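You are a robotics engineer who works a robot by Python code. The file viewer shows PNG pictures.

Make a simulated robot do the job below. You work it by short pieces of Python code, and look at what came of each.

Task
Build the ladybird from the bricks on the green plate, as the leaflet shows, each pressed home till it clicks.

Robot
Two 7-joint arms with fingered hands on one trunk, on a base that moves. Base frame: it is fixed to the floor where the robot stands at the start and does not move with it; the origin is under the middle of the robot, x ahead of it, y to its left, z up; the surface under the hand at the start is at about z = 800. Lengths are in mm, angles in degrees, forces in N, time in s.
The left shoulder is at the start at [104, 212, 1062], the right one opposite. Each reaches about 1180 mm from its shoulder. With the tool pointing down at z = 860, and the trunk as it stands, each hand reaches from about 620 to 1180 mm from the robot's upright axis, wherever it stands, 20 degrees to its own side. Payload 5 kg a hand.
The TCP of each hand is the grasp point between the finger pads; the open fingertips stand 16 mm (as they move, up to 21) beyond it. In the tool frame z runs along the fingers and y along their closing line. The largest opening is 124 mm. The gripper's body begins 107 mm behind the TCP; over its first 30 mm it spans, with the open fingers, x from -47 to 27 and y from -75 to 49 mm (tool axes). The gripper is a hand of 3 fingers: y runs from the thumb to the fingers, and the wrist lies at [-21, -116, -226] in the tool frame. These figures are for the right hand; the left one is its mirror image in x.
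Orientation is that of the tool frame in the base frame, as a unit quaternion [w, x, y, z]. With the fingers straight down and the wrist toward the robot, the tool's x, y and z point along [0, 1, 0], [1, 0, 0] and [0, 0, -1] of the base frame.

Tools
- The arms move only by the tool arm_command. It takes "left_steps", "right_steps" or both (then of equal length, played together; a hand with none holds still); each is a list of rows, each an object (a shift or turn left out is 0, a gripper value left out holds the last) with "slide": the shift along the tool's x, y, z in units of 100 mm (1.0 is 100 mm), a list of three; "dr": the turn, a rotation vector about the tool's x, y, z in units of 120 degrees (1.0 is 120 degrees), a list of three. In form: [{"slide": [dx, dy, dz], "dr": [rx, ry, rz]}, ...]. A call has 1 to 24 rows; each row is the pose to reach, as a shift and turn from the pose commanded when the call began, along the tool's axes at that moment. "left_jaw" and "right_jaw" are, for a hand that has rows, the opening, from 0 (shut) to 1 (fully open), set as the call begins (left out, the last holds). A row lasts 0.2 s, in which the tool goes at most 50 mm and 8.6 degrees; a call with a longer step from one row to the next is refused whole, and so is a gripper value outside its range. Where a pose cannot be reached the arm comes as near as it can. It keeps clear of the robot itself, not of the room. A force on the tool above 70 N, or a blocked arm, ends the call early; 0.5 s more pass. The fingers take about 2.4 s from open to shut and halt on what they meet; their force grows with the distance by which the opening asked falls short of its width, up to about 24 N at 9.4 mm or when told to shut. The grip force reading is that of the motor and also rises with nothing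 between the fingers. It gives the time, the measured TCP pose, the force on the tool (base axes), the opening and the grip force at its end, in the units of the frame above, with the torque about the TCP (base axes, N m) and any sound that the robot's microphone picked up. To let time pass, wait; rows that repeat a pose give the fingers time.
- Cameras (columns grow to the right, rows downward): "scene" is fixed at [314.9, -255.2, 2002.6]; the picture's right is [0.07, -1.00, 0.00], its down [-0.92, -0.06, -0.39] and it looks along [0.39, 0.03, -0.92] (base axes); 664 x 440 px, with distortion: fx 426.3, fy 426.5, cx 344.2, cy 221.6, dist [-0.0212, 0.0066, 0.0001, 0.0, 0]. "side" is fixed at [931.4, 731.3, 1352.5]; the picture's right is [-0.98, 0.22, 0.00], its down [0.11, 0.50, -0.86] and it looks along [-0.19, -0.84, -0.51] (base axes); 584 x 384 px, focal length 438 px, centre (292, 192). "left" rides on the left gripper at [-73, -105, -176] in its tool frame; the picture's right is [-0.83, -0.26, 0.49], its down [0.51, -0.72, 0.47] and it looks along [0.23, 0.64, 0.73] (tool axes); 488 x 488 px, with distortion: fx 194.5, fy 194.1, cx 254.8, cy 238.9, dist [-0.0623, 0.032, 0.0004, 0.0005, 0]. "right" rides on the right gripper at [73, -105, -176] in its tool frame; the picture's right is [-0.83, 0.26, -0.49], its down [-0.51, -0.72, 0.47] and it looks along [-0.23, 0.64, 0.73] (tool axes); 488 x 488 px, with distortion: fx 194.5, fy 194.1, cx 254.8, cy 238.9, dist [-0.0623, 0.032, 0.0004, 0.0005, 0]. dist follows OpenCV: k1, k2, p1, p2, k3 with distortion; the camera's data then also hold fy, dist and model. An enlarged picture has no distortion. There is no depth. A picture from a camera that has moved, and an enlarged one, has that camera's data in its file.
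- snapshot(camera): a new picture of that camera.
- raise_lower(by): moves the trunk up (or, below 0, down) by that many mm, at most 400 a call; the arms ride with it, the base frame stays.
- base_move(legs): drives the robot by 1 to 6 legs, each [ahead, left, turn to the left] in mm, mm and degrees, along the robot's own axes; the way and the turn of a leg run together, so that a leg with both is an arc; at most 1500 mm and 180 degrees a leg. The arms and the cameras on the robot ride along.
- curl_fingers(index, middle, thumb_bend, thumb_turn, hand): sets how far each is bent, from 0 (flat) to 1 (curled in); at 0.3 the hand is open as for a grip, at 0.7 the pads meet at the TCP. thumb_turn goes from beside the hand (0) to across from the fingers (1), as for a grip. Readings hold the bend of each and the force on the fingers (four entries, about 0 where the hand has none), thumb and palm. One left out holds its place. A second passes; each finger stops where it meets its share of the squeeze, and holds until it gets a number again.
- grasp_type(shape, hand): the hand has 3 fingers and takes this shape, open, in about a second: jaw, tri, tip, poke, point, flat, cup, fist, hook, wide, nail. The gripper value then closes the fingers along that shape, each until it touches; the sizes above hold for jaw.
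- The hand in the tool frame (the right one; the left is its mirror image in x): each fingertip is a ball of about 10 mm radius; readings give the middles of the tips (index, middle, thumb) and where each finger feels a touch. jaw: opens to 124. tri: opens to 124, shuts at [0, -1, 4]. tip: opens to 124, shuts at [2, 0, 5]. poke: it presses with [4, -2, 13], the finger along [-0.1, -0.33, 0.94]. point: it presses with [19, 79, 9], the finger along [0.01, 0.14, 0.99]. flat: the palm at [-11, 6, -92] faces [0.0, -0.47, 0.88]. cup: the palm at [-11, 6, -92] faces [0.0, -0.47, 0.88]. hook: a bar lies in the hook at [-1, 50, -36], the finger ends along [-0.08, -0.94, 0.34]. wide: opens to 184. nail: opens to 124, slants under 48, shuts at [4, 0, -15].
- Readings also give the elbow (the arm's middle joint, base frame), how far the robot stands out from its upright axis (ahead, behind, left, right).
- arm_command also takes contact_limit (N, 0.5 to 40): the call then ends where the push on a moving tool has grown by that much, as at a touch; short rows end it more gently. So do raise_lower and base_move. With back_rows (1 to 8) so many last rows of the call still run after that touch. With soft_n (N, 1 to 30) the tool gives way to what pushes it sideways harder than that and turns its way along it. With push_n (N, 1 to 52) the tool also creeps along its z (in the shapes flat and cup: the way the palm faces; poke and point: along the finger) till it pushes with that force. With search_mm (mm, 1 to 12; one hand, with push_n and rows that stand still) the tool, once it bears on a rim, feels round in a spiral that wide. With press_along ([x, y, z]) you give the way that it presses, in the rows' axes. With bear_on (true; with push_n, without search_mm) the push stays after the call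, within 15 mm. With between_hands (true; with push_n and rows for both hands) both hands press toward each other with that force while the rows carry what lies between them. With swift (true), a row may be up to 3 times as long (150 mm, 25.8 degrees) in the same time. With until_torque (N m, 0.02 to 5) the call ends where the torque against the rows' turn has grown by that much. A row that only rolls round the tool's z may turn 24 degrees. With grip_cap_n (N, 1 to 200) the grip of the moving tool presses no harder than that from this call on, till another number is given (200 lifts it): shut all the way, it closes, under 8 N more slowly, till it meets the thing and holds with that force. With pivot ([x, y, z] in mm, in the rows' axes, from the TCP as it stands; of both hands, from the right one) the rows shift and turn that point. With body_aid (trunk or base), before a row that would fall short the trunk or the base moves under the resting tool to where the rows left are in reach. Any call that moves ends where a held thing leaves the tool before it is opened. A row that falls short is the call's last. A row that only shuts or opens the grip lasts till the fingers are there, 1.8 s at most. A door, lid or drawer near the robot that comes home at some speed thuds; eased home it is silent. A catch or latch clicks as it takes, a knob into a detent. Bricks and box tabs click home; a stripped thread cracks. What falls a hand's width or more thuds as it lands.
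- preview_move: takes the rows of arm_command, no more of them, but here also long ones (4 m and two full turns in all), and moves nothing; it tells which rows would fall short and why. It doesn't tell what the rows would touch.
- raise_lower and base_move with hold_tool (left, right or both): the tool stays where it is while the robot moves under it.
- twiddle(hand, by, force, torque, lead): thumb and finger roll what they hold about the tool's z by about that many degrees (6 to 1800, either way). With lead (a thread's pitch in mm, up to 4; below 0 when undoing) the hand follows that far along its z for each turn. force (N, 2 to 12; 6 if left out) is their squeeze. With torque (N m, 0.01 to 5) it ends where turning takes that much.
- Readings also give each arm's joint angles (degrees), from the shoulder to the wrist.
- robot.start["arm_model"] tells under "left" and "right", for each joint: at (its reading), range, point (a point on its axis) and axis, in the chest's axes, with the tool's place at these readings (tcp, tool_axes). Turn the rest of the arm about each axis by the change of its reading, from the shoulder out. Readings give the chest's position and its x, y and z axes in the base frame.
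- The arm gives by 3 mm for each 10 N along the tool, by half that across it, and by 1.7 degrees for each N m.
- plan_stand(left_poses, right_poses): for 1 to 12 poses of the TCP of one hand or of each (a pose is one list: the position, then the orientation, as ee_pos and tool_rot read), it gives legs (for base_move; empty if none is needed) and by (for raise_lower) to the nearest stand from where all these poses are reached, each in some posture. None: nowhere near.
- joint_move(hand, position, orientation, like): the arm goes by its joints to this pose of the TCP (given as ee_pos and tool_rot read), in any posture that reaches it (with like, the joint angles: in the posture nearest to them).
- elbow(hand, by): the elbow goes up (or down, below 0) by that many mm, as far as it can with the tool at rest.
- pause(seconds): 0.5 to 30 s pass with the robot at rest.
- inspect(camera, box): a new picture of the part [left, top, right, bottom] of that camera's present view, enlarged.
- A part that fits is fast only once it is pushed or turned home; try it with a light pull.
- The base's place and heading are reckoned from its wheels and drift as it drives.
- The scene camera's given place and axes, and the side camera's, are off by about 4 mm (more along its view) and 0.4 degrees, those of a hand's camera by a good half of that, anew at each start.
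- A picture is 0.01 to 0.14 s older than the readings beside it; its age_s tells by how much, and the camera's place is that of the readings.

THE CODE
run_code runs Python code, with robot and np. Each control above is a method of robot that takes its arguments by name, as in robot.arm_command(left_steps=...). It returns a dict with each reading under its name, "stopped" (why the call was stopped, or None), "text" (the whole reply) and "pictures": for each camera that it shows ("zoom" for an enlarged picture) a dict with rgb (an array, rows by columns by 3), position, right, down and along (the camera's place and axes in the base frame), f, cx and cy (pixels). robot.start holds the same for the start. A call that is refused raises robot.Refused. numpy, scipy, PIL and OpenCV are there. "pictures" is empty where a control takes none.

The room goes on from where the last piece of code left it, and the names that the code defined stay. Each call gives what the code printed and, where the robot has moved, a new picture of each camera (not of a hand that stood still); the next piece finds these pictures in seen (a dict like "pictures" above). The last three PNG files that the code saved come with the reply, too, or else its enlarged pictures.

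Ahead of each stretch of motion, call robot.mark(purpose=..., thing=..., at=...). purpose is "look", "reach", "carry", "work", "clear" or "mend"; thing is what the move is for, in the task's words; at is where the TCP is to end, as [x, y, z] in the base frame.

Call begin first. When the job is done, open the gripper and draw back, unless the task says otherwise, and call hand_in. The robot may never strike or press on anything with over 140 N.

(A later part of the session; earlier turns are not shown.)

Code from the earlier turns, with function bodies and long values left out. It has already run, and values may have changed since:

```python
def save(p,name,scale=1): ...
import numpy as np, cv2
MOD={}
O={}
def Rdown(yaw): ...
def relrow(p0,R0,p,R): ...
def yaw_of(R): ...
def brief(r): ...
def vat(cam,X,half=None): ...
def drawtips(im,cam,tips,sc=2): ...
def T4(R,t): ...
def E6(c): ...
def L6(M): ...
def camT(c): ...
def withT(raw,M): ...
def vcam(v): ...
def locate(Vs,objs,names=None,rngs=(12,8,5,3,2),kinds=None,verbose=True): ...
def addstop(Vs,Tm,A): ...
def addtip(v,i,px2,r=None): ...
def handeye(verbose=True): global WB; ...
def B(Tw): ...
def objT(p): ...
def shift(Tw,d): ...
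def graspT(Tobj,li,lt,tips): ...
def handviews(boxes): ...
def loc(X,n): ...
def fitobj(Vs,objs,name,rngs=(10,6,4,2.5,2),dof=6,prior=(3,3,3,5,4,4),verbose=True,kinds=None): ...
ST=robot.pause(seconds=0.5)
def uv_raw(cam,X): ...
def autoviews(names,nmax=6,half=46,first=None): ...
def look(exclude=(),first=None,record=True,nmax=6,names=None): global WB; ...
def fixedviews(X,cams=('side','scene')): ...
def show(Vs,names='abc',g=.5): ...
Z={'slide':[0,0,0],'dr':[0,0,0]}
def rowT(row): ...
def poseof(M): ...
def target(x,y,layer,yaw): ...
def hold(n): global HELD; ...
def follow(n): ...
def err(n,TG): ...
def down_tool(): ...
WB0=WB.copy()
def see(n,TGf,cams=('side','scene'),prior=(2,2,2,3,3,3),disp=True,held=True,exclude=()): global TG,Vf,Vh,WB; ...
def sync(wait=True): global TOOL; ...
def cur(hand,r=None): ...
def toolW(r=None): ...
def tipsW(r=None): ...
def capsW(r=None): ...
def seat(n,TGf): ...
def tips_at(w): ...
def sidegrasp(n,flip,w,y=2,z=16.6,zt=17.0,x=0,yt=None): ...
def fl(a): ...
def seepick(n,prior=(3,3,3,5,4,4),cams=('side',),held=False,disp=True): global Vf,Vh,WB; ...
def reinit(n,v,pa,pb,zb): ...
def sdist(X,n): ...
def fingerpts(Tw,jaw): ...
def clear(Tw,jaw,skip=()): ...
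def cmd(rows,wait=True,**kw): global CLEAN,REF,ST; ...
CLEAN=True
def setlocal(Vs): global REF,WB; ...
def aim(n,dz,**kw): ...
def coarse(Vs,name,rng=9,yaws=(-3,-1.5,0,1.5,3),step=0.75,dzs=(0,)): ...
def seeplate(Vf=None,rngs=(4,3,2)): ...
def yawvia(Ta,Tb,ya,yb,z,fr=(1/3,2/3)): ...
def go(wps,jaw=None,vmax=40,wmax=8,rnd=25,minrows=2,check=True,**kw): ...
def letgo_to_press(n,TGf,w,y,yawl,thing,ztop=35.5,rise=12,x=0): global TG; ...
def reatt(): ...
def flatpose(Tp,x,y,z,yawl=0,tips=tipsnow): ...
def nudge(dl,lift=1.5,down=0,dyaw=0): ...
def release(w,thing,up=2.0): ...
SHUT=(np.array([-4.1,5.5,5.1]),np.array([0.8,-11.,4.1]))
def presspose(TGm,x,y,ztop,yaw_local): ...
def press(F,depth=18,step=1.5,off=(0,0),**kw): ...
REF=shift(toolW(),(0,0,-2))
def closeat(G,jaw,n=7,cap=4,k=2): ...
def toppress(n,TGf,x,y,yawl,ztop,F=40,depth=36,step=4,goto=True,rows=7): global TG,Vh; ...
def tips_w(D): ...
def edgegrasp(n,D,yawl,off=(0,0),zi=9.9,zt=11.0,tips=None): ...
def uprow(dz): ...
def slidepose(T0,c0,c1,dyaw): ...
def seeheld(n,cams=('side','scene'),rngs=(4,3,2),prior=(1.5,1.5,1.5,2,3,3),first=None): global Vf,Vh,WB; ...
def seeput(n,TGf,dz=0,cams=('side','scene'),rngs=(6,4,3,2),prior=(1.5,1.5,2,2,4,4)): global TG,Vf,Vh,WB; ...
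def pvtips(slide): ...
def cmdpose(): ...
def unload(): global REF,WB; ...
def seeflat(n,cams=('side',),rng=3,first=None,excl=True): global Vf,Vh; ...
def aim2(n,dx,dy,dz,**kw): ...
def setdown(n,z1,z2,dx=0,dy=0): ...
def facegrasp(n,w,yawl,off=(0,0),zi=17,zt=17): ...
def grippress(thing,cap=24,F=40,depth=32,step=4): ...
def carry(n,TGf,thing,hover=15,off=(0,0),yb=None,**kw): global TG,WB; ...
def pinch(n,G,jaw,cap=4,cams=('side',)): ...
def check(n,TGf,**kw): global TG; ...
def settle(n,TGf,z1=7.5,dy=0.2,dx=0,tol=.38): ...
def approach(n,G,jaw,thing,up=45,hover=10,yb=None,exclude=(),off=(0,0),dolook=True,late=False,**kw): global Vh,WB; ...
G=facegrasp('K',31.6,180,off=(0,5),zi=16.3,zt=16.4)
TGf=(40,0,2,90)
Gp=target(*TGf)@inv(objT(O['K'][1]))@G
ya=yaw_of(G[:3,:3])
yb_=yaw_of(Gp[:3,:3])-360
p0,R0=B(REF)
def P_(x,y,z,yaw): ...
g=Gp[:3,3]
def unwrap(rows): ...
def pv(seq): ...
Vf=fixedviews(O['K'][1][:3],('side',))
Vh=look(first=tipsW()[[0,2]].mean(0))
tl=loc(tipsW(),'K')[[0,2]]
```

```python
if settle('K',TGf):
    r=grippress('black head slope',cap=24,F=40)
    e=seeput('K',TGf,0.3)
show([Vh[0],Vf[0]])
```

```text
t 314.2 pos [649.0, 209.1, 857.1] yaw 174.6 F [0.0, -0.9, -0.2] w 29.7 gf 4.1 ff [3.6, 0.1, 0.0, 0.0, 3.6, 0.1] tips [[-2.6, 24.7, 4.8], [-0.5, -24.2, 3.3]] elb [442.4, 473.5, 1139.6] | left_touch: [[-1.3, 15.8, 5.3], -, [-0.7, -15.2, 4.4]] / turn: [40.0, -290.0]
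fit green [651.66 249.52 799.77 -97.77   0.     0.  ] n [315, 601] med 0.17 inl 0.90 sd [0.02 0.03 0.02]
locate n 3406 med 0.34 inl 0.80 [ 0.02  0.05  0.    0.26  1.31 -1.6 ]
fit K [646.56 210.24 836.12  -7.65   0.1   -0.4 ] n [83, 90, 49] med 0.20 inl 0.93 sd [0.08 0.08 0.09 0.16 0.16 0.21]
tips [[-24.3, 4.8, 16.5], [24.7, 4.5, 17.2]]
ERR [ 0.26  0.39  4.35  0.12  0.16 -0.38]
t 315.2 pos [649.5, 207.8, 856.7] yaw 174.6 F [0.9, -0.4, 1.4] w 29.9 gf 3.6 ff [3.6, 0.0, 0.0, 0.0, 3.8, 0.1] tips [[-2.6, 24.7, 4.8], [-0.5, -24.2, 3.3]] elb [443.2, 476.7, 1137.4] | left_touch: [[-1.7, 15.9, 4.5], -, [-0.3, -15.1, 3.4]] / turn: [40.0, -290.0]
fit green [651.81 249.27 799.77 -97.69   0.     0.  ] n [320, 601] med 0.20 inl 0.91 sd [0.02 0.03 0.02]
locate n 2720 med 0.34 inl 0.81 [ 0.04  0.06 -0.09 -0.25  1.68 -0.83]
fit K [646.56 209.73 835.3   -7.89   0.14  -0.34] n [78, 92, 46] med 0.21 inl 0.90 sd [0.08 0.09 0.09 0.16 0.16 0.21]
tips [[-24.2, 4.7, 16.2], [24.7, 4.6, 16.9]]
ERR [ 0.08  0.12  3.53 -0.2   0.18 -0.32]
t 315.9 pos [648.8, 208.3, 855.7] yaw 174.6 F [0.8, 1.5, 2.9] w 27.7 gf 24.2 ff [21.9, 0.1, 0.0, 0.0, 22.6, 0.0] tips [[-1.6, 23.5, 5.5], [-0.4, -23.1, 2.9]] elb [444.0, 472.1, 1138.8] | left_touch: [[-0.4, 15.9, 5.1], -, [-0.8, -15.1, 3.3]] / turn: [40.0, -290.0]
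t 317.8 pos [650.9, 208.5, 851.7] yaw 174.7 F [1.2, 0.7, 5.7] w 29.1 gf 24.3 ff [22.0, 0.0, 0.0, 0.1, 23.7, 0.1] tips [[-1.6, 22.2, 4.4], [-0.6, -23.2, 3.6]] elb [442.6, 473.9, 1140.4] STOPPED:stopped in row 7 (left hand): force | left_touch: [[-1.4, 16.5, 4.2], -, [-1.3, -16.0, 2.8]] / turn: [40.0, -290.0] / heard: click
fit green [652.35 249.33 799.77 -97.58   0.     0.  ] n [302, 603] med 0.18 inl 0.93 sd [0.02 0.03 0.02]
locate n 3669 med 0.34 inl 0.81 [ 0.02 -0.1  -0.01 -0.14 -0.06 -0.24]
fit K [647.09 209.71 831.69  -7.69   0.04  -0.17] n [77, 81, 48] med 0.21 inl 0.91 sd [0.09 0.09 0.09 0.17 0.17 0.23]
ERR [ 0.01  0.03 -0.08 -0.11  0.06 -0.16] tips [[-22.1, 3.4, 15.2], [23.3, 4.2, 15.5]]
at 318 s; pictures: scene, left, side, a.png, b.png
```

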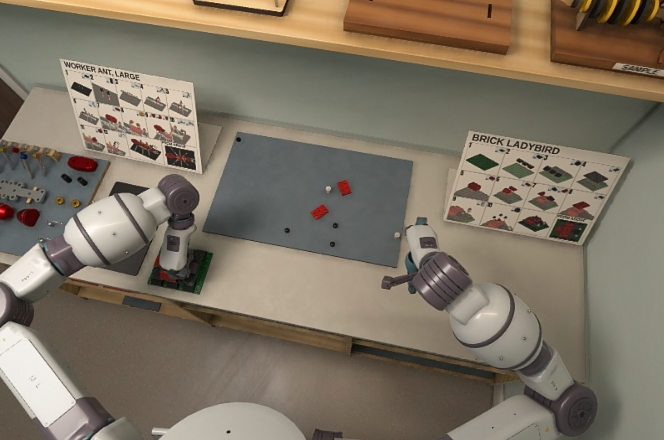

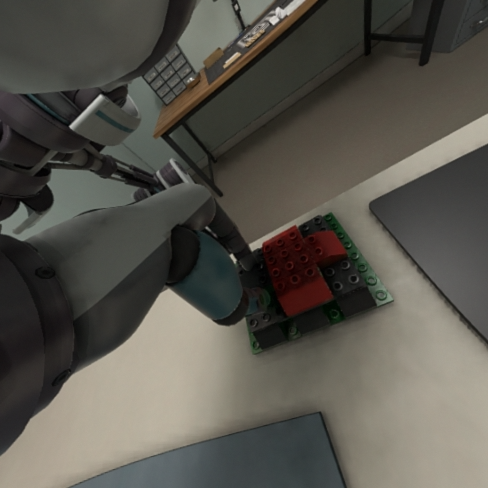

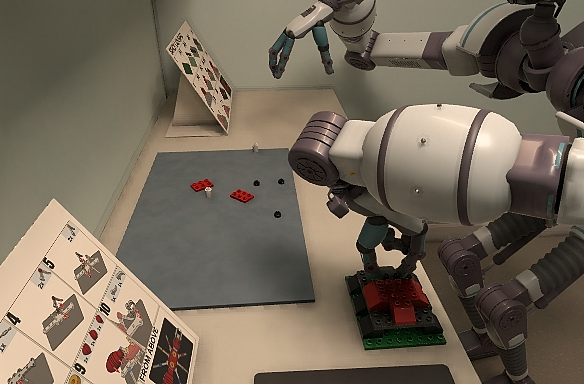

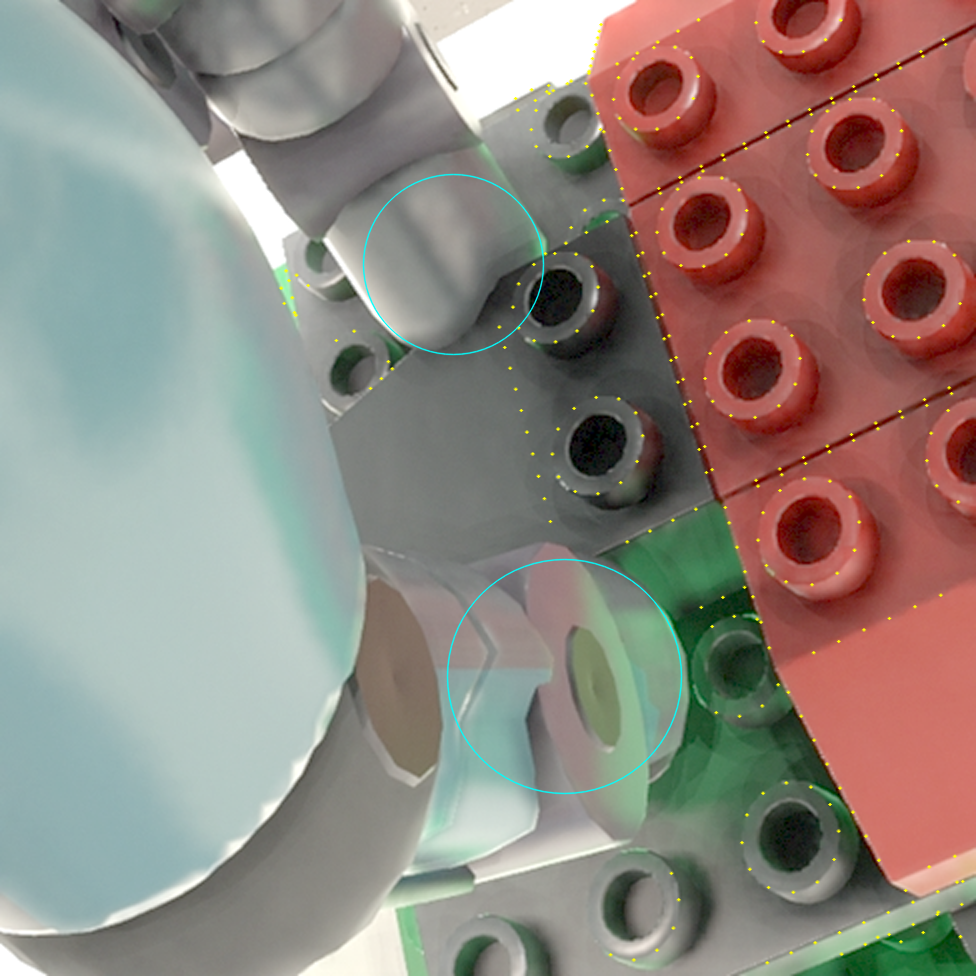

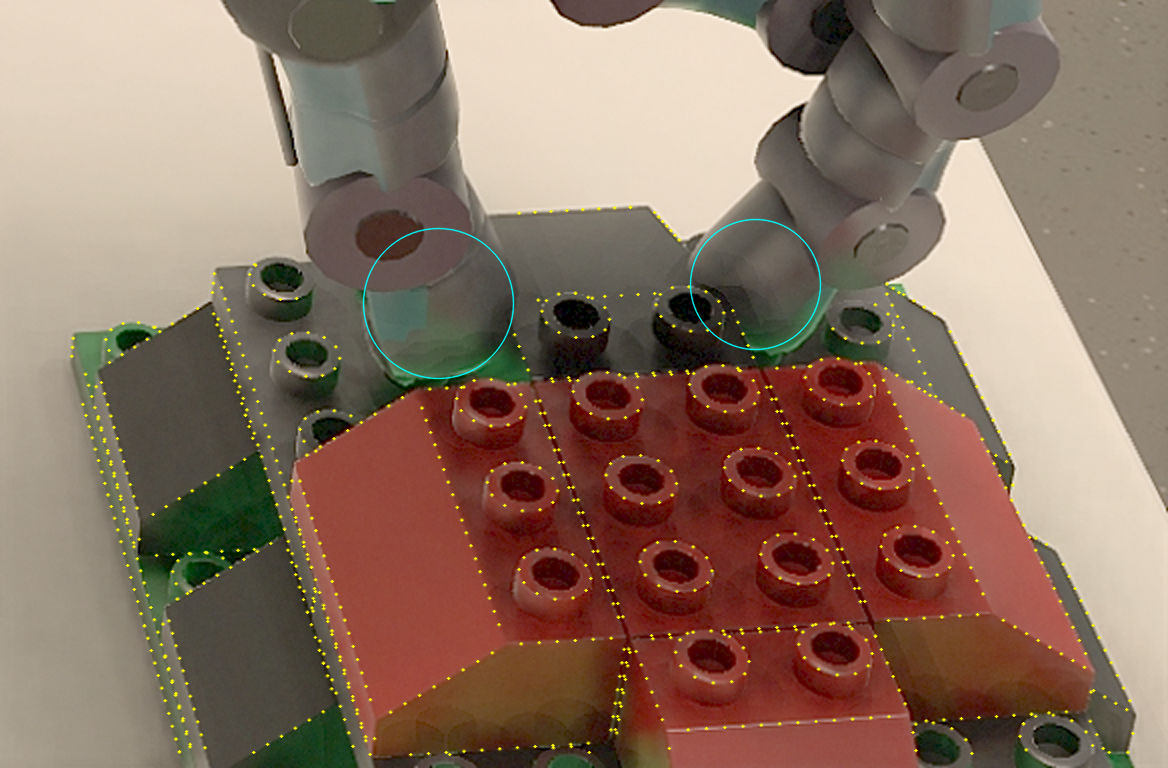

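```python
seat('K',TGf)
release(42,'black head slope')
unload(); WB=WB0.copy()
go([B(shift(REF,(0,0,40)))],vmax=20,check=False)
ST=robot.grasp_type(shape='nail',hand='left'); sync(); print(brief(ST)); print(ST['left_fingertips'],ST['left_bend'])
Vf=fixedviews(O['P2'][1][:3]); fitobj(Vf,O,'P2',dof=3,rngs=(3,2))
G=T4(Rdown(O['P2'][1][3]),O['P2'][1][:3]+[0,0,0]); unload(); Tw=REF
robot.mark(purpose='reach',thing='red plate',at=fl(B(G)[0]))
go([B(x) for x in yawvia(Tw,G,yaw_of(Tw[:3,:3])-360,O['P2'][1][3],Tw[2,3])]+[B(shift(G,(0,0,75))),B(shift(G,(0,0,38)))],jaw=53/124,grip_cap_n=8)
print(ST['left_fingertips'],ST['left_bend'])
v=vat('side',tipsW()[[0,2]].mean(0)-[0,0,8]); v['caps']=capsW(); show([v])
```

```text
t 319.0 pos [648.7, 208.3, 850.5] yaw 174.7 F [-0.2, 0.4, 0.4] w 41.0 gf 0.1 ff [0.0, 0.0, 0.0, 0.0, 0.0, 0.1] tips [[-0.5, 28.6, 4.4], [-0.2, -29.6, 3.4]] elb [441.6, 475.4, 1139.0] | left_mean force: [0.36, -0.31, 1.69] / turn: [40.0, -290.0]
cmdpose res 0.2 vs reading [0.4 1.3 1.5] [-0.27 -0.12  0.11]
t 320.1 pos [648.1, 209.3, 891.7] yaw 174.7 F [-0.5, 0.1, 0.6] w 44.9 gf 0.0 ff [0.0, 0.0, 0.0, 0.1, 0.1, 0.0] tips [[-1.6, 31.1, 5.3], [0.4, -31.7, 3.1]] elb [437.4, 474.5, 1155.6] | turn: [40.0, -290.0]
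t 321.0 pos [648.2, 209.2, 891.3] yaw 174.6 F [0.4, 0.3, -0.5] w 111.4 gf 0.1 ff [0.0, 0.0, 0.0, 0.0, 0.1, 0.1] tips [[-0.1, 69.3, 2.9], [-0.5, -70.5, 2.7]] elb [437.4, 474.5, 1155.6]
[[-0.1, 69.3, 2.9], [11.8, -4.0, -57.3], [-0.5, -70.5, 2.7]] [0.31, 0.93, 0.33, 0.98]
fit P2 [ 855.18 -146.81  807.62  -48.97    0.      0.  ] n [248, 250] med 0.14 inl 0.96 sd [0.04 0.04 0.14]
cmdpose res 0.2 vs reading [ 0.7 -0.8  0.6] [-0.31 -0.38  0.09]
t 326.9 pos [858.9, -150.1, 844.4] yaw -49.3 F [-0.2, 0.2, 0.4] w 53.4 gf 0.2 ff [0.1, 0.1, 0.1, 0.1, 0.0, 0.1] tips [[-1.0, 36.0, -10.2], [-2.3, -36.8, -11.6]] elb [558.6, 293.4, 1217.5] | turn: [170.0, -180.0]
[[-1.0, 36.0, -10.2], [11.8, -4.0, -57.3], [-2.3, -36.8, -11.6]] [0.6, 0.93, 0.43, 1.0]
at 327 s; pictures: scene, left, side, a.png
```

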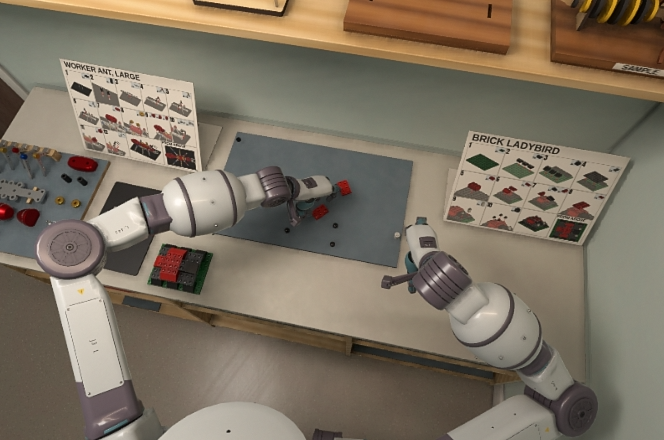

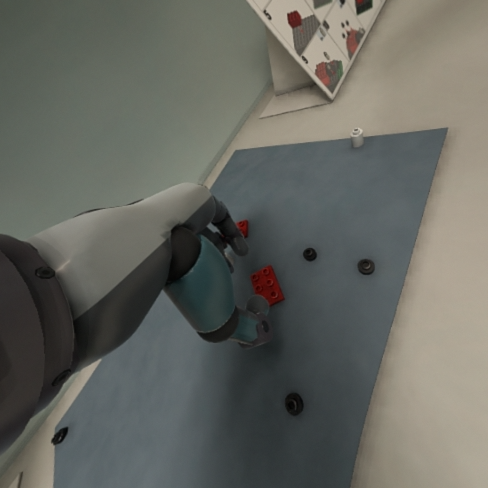

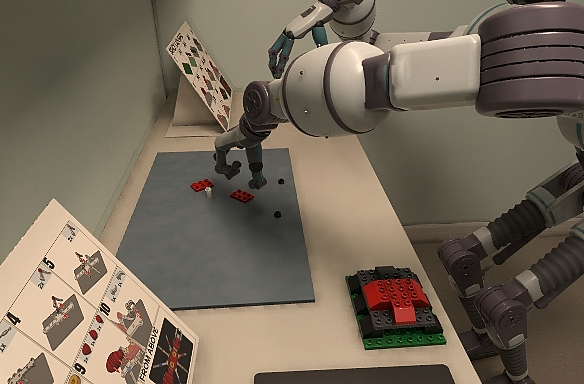

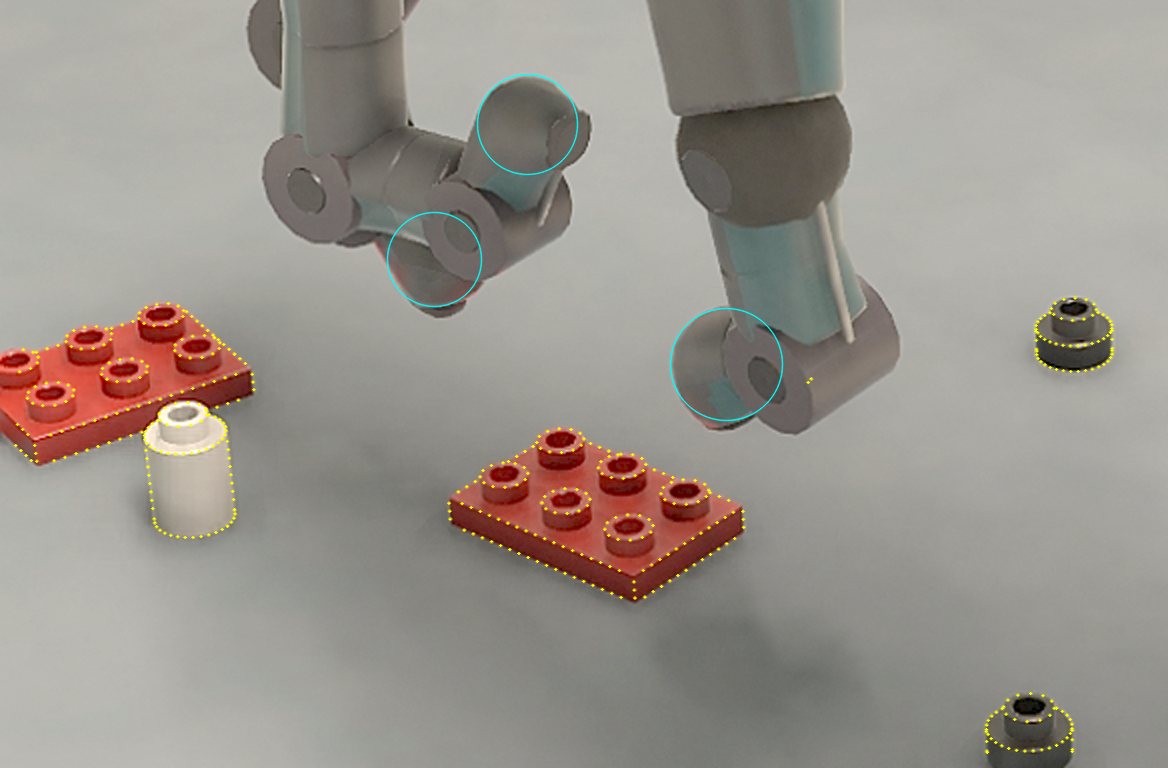

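```python
import inspect as _i
names=[k for k,v in globals().items() if callable(v) and getattr(v,'__module__',None) in (None,'__main__','builtins') and hasattr(v,'__code__')]
from PIL import Image
ims=[robot.snapshot(camera=c)['pictures'][c]['rgb'] for c in ('scene','side','left')]
for im,n in zip(ims,'abc'):
    Image.fromarray(im).resize((im.shape[1]*2,im.shape[0]*2),Image.LANCZOS).save(f'/tmp/{n}.png')
```

```text
at 327 s; pictures: a.png, b.png, c.png
```

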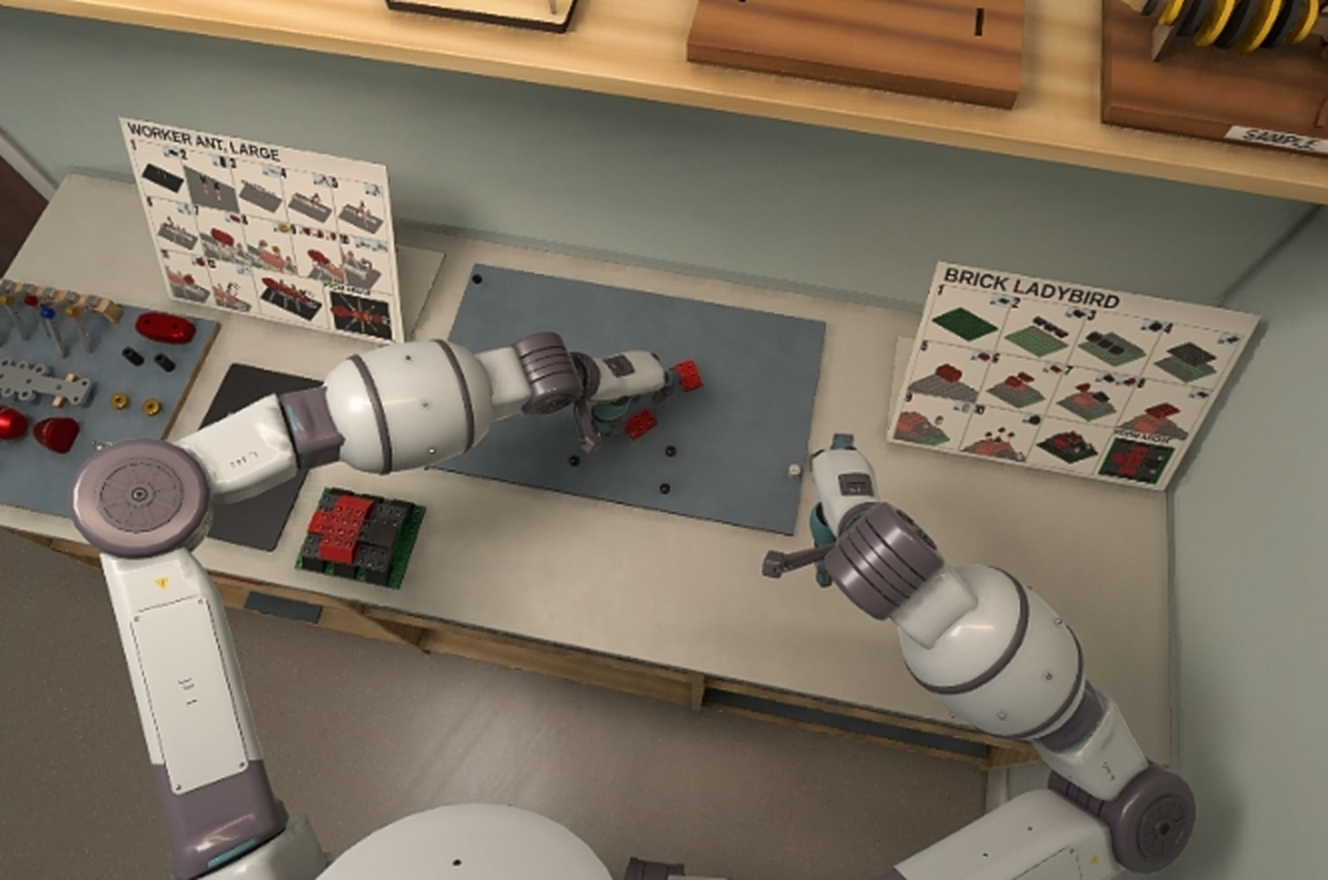

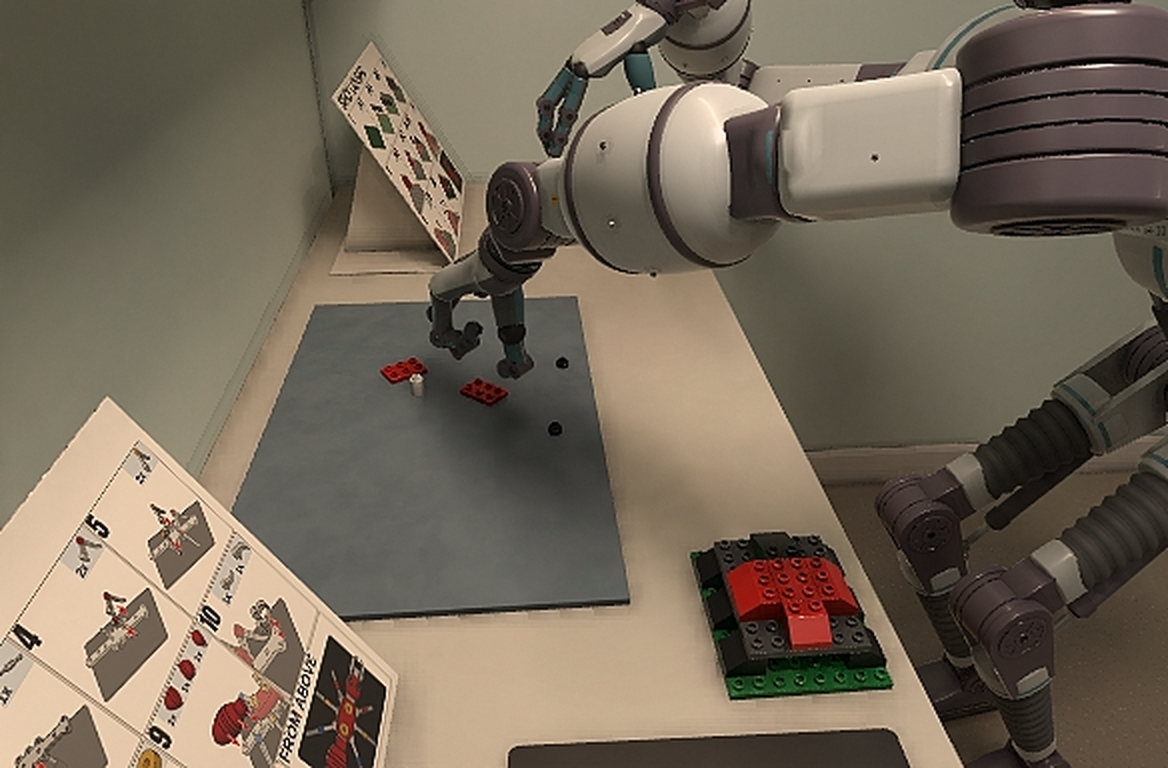

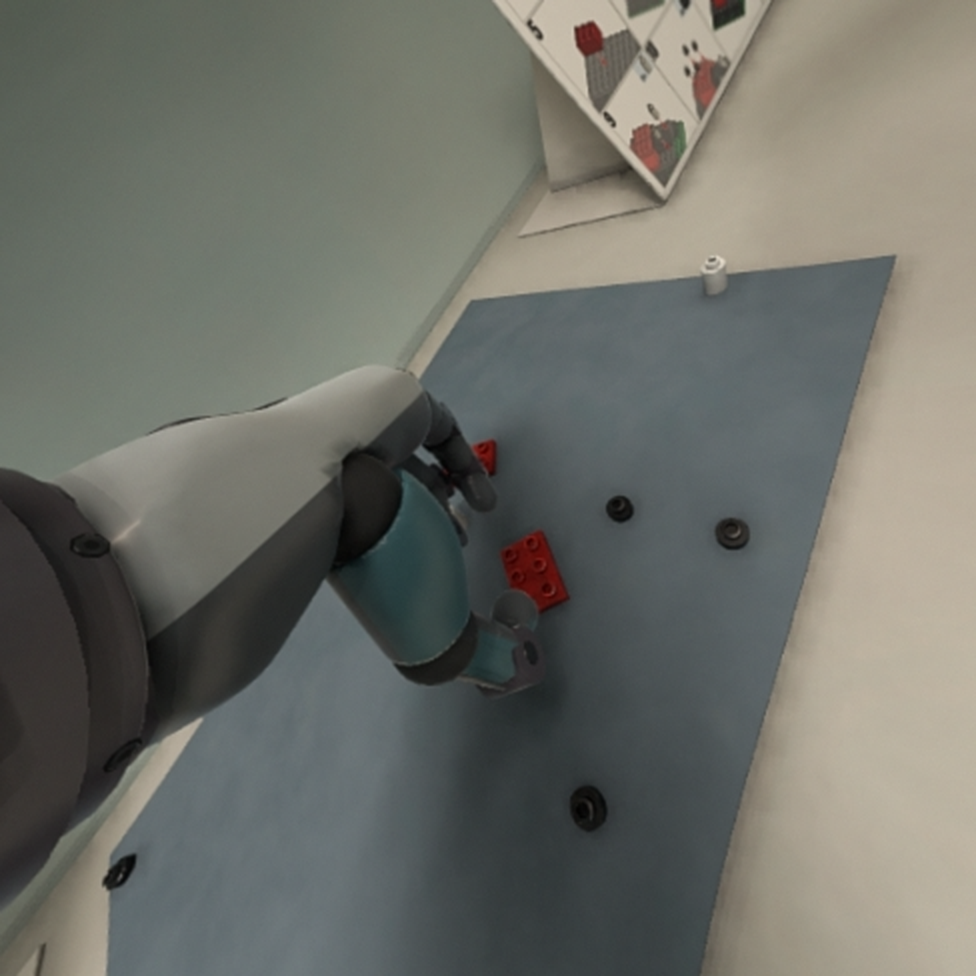

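```python
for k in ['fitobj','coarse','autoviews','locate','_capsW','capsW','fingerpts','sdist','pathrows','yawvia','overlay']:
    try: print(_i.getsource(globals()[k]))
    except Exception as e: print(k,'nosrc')
print({k:{a:b for a,b in v.items() if np.ndim(b)==0} if isinstance(v,dict) else type(v) for k,v in MOD.items()})
print(SHUT, WB0, WB)
```

```text
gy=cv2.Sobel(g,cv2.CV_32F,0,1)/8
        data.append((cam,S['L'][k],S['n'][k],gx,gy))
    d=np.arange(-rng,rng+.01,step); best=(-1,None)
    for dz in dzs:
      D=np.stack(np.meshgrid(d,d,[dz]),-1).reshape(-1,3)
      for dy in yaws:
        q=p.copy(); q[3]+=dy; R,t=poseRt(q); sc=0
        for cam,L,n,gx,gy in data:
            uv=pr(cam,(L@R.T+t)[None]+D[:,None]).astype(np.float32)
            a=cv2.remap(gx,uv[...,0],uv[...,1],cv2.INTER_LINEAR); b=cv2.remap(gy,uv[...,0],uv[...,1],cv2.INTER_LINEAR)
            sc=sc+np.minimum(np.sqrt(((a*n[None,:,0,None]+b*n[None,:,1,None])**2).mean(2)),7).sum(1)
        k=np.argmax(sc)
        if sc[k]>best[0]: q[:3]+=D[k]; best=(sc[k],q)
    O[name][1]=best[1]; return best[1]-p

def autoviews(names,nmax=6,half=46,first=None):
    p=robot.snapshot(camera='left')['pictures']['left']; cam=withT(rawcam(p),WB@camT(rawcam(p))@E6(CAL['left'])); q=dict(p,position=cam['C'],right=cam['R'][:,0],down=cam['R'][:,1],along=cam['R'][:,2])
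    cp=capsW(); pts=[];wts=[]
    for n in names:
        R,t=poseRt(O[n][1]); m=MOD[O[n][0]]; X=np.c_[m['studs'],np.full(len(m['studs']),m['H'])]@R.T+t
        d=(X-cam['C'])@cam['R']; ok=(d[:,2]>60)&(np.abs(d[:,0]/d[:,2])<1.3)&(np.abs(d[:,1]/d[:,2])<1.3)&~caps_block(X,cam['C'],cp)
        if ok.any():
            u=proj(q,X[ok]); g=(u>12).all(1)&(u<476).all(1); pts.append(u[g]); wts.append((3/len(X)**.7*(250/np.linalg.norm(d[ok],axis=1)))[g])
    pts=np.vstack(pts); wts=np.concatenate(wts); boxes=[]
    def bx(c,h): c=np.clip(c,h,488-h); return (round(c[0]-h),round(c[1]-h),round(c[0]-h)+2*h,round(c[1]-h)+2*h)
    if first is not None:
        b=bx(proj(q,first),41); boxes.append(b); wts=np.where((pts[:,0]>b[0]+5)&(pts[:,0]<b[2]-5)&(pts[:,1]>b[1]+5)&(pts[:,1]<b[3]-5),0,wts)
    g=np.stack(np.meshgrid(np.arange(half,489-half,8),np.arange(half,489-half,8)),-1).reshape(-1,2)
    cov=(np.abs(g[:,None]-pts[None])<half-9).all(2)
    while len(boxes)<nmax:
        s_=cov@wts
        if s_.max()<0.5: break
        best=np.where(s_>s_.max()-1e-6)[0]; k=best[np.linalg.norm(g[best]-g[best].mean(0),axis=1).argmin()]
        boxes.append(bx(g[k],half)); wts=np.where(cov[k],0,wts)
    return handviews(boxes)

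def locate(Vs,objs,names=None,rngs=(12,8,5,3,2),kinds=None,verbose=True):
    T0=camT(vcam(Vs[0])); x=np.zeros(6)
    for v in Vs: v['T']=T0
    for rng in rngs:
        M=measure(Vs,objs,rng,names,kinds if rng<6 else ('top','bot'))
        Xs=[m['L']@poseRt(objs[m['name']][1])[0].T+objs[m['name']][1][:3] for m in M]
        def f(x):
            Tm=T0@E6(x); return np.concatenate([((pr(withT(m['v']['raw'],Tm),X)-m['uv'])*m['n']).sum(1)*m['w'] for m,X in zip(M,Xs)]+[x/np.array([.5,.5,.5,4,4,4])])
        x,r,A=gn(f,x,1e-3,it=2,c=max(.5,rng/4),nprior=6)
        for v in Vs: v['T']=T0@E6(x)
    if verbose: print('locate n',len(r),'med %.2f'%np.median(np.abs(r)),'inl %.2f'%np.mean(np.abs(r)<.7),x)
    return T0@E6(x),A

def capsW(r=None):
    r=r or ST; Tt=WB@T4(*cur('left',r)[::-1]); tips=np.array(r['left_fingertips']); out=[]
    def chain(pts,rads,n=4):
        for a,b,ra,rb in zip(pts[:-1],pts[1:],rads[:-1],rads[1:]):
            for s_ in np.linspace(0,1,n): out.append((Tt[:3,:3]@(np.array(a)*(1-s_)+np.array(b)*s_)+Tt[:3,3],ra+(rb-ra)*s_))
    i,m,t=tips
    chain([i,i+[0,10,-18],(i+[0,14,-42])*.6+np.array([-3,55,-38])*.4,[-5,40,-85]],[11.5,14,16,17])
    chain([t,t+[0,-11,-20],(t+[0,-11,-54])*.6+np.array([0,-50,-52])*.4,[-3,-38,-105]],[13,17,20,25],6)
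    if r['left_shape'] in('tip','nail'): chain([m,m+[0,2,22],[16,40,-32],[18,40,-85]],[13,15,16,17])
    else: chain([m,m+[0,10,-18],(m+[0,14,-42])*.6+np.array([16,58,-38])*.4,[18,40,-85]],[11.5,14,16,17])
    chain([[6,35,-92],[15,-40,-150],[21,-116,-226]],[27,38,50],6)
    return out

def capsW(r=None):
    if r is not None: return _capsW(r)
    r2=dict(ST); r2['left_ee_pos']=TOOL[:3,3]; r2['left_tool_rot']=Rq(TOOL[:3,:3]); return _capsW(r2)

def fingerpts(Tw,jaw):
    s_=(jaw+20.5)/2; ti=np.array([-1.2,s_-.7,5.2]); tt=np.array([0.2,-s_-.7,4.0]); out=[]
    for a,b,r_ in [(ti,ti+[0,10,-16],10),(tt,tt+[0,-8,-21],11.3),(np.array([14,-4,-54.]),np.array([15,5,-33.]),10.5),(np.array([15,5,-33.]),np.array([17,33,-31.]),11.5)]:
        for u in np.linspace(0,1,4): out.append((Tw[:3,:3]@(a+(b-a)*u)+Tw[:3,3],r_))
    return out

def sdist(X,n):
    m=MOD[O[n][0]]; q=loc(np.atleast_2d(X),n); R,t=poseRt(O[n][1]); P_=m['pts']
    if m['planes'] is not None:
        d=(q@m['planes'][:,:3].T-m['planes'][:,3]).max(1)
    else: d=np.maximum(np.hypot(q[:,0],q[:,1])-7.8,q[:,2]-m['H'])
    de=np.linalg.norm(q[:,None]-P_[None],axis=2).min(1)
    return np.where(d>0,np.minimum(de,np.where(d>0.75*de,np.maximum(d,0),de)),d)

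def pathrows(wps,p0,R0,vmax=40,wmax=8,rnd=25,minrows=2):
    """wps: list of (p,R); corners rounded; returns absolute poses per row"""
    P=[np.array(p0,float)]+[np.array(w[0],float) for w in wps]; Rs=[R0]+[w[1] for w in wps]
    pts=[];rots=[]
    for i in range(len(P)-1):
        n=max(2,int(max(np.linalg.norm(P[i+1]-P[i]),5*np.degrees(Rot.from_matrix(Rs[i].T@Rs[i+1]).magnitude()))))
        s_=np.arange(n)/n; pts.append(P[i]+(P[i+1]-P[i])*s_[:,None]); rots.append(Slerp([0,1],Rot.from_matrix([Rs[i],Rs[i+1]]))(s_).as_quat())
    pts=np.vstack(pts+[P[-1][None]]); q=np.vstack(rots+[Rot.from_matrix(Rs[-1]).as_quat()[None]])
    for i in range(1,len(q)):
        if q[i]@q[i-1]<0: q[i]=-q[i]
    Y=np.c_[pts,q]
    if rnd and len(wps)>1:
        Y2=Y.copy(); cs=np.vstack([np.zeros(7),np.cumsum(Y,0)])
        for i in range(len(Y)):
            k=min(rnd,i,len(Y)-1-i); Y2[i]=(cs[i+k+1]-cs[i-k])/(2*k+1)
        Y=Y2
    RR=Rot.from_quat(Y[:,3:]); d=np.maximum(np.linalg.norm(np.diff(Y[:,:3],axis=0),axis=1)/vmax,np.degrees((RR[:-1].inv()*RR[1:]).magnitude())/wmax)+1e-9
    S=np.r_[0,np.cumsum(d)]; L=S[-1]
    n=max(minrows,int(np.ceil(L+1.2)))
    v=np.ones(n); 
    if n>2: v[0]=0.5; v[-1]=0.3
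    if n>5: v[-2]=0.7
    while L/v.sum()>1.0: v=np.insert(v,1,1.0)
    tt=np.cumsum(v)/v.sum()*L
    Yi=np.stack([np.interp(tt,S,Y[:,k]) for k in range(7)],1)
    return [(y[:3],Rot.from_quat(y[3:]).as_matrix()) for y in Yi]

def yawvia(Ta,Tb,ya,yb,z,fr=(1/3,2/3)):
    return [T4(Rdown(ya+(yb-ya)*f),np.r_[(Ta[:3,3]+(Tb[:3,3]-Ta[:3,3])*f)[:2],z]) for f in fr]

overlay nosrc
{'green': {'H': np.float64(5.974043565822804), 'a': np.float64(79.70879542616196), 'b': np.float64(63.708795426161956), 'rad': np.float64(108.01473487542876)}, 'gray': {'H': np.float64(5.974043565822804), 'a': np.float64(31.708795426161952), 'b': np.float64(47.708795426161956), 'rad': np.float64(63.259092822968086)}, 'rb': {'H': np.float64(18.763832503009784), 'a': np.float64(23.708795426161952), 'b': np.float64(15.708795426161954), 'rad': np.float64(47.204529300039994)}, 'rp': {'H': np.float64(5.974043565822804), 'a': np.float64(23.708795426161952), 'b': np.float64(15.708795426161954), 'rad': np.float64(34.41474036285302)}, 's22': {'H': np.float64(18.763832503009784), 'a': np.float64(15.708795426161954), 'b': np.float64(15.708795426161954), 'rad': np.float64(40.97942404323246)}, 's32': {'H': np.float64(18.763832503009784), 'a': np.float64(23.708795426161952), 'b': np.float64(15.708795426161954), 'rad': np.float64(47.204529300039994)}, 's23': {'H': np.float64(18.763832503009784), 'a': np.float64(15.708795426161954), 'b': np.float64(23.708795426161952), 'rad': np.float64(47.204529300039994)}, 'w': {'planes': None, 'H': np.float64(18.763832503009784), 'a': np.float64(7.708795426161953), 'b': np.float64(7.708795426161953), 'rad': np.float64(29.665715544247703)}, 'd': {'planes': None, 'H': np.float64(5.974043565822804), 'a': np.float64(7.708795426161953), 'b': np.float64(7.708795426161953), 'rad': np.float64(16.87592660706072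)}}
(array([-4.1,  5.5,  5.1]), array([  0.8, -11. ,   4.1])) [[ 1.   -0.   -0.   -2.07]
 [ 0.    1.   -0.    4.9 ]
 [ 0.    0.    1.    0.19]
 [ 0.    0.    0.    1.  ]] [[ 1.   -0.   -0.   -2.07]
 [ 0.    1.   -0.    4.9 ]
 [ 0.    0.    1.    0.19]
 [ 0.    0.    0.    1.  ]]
at 327 s; pictures: none, as the robot has not moved
```

```python
print(CLEAN, toolW().round(2), REF.round(2))
seeflat('P2',excl=False)
print(O['P2'], toolW().round(2), WB.round(3))
show([Vh[0]]+Vf)
```

```text
True [[   0.76    0.65   -0.    857.43]
 [   0.65   -0.76    0.   -146.49]
 [  -0.     -0.     -1.    844.59]
 [   0.      0.      0.      1.  ]] [[   0.75    0.66   -0.    855.18]
 [   0.66   -0.75    0.   -146.81]
 [   0.     -0.     -1.    845.62]
 [   0.      0.      0.      1.  ]]
locate n 722 med 0.26 inl 0.92 [-0.03  0.1  -0.07  0.4   0.55 -0.34]
fit P2 [ 855.13 -146.86  807.62  -48.98    0.      0.  ] n [207, 245] med 0.18 inl 0.96 sd [0.02 0.02 0.09]
tips [[36.3, 0.4, 46.6], [-36.5, -0.6, 48.2]]
['rp', array([ 855.13, -146.86,  807.62,  -48.98,    0.  ,    0.  ])] [[   0.76    0.65   -0.    856.49]
 [   0.65   -0.76    0.   -146.07]
 [  -0.     -0.     -1.    844.13]
 [   0.      0.      0.      1.  ]] [[ 1.   -0.    0.   -4.88]
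 [ 0.    1.    0.    4.56]
 [-0.   -0.    1.    1.51]
 [ 0.    0.    0.    1.  ]]
at 327 s; pictures: a.png, b.png
```

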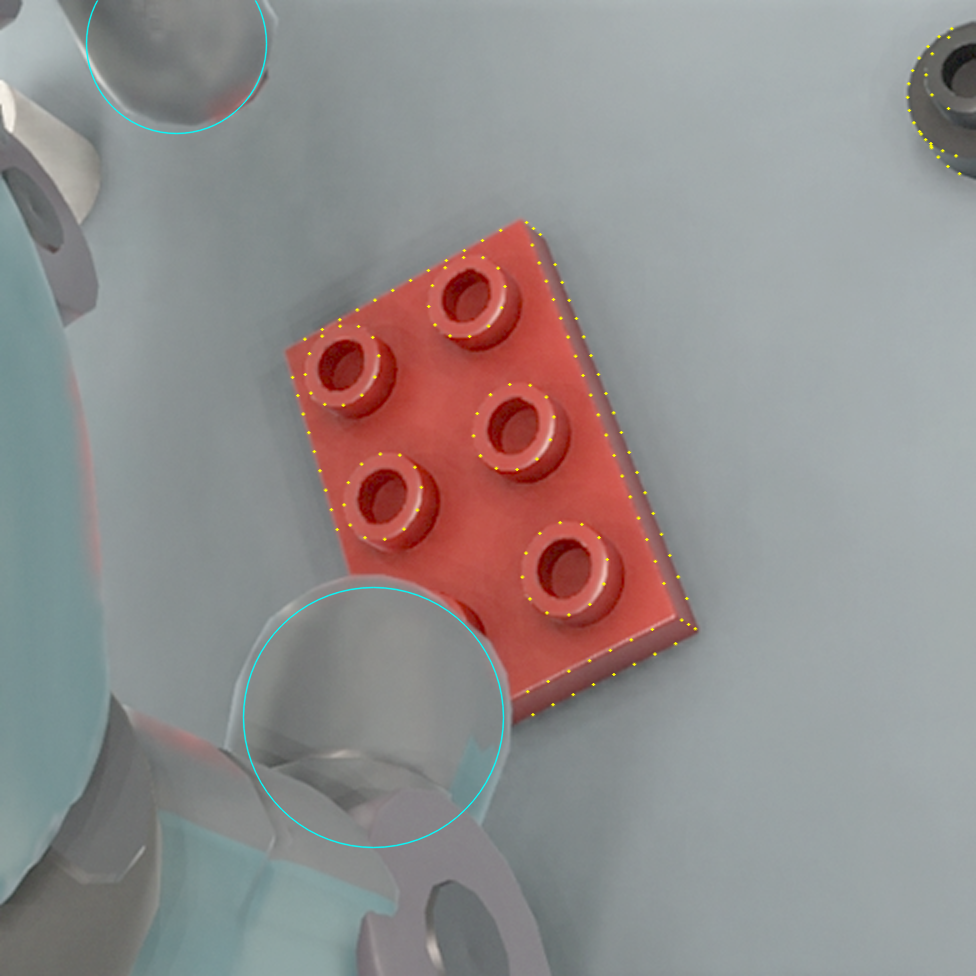

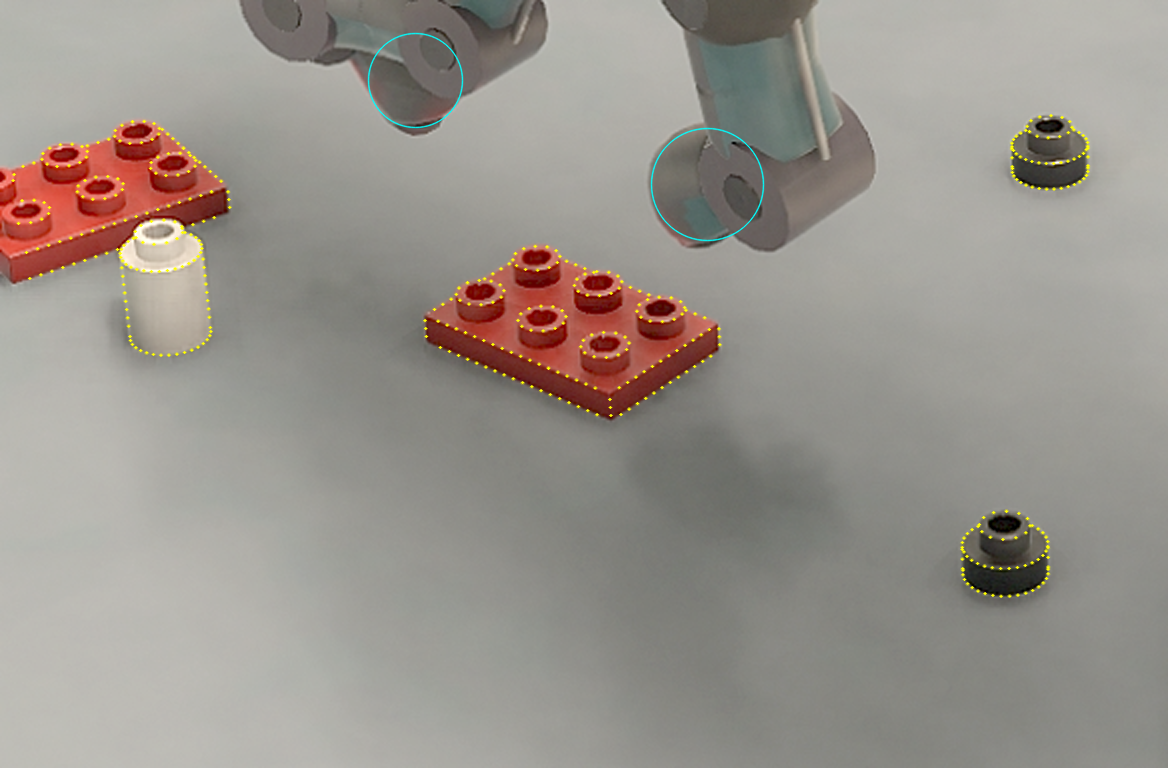

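```python
tw=tipsW()
v1=vat('side',tw[[0,2]].mean(0)+[0,0,5],half=30)
v2=vat('left',tw[0],half=25); v3=vat('left',tw[2],half=35)
for v,n in zip((v1,v2,v3),'abc'):
    im=v['rgb'].astype(float)/255; im=(np.clip(im*1.5,0,1)**.7*255).astype(np.uint8)
    save(drawtips(np.array(Image.fromarray(im).resize((im.shape[1]*2,im.shape[0]*2),Image.LANCZOS)),vcam(v),tw) if False else np.array(Image.fromarray(im).resize((im.shape[1]*2,im.shape[0]*2),Image.LANCZOS)),n+'.png')
```

```text
at 327 s; pictures: a.png, b.png, c.png
```

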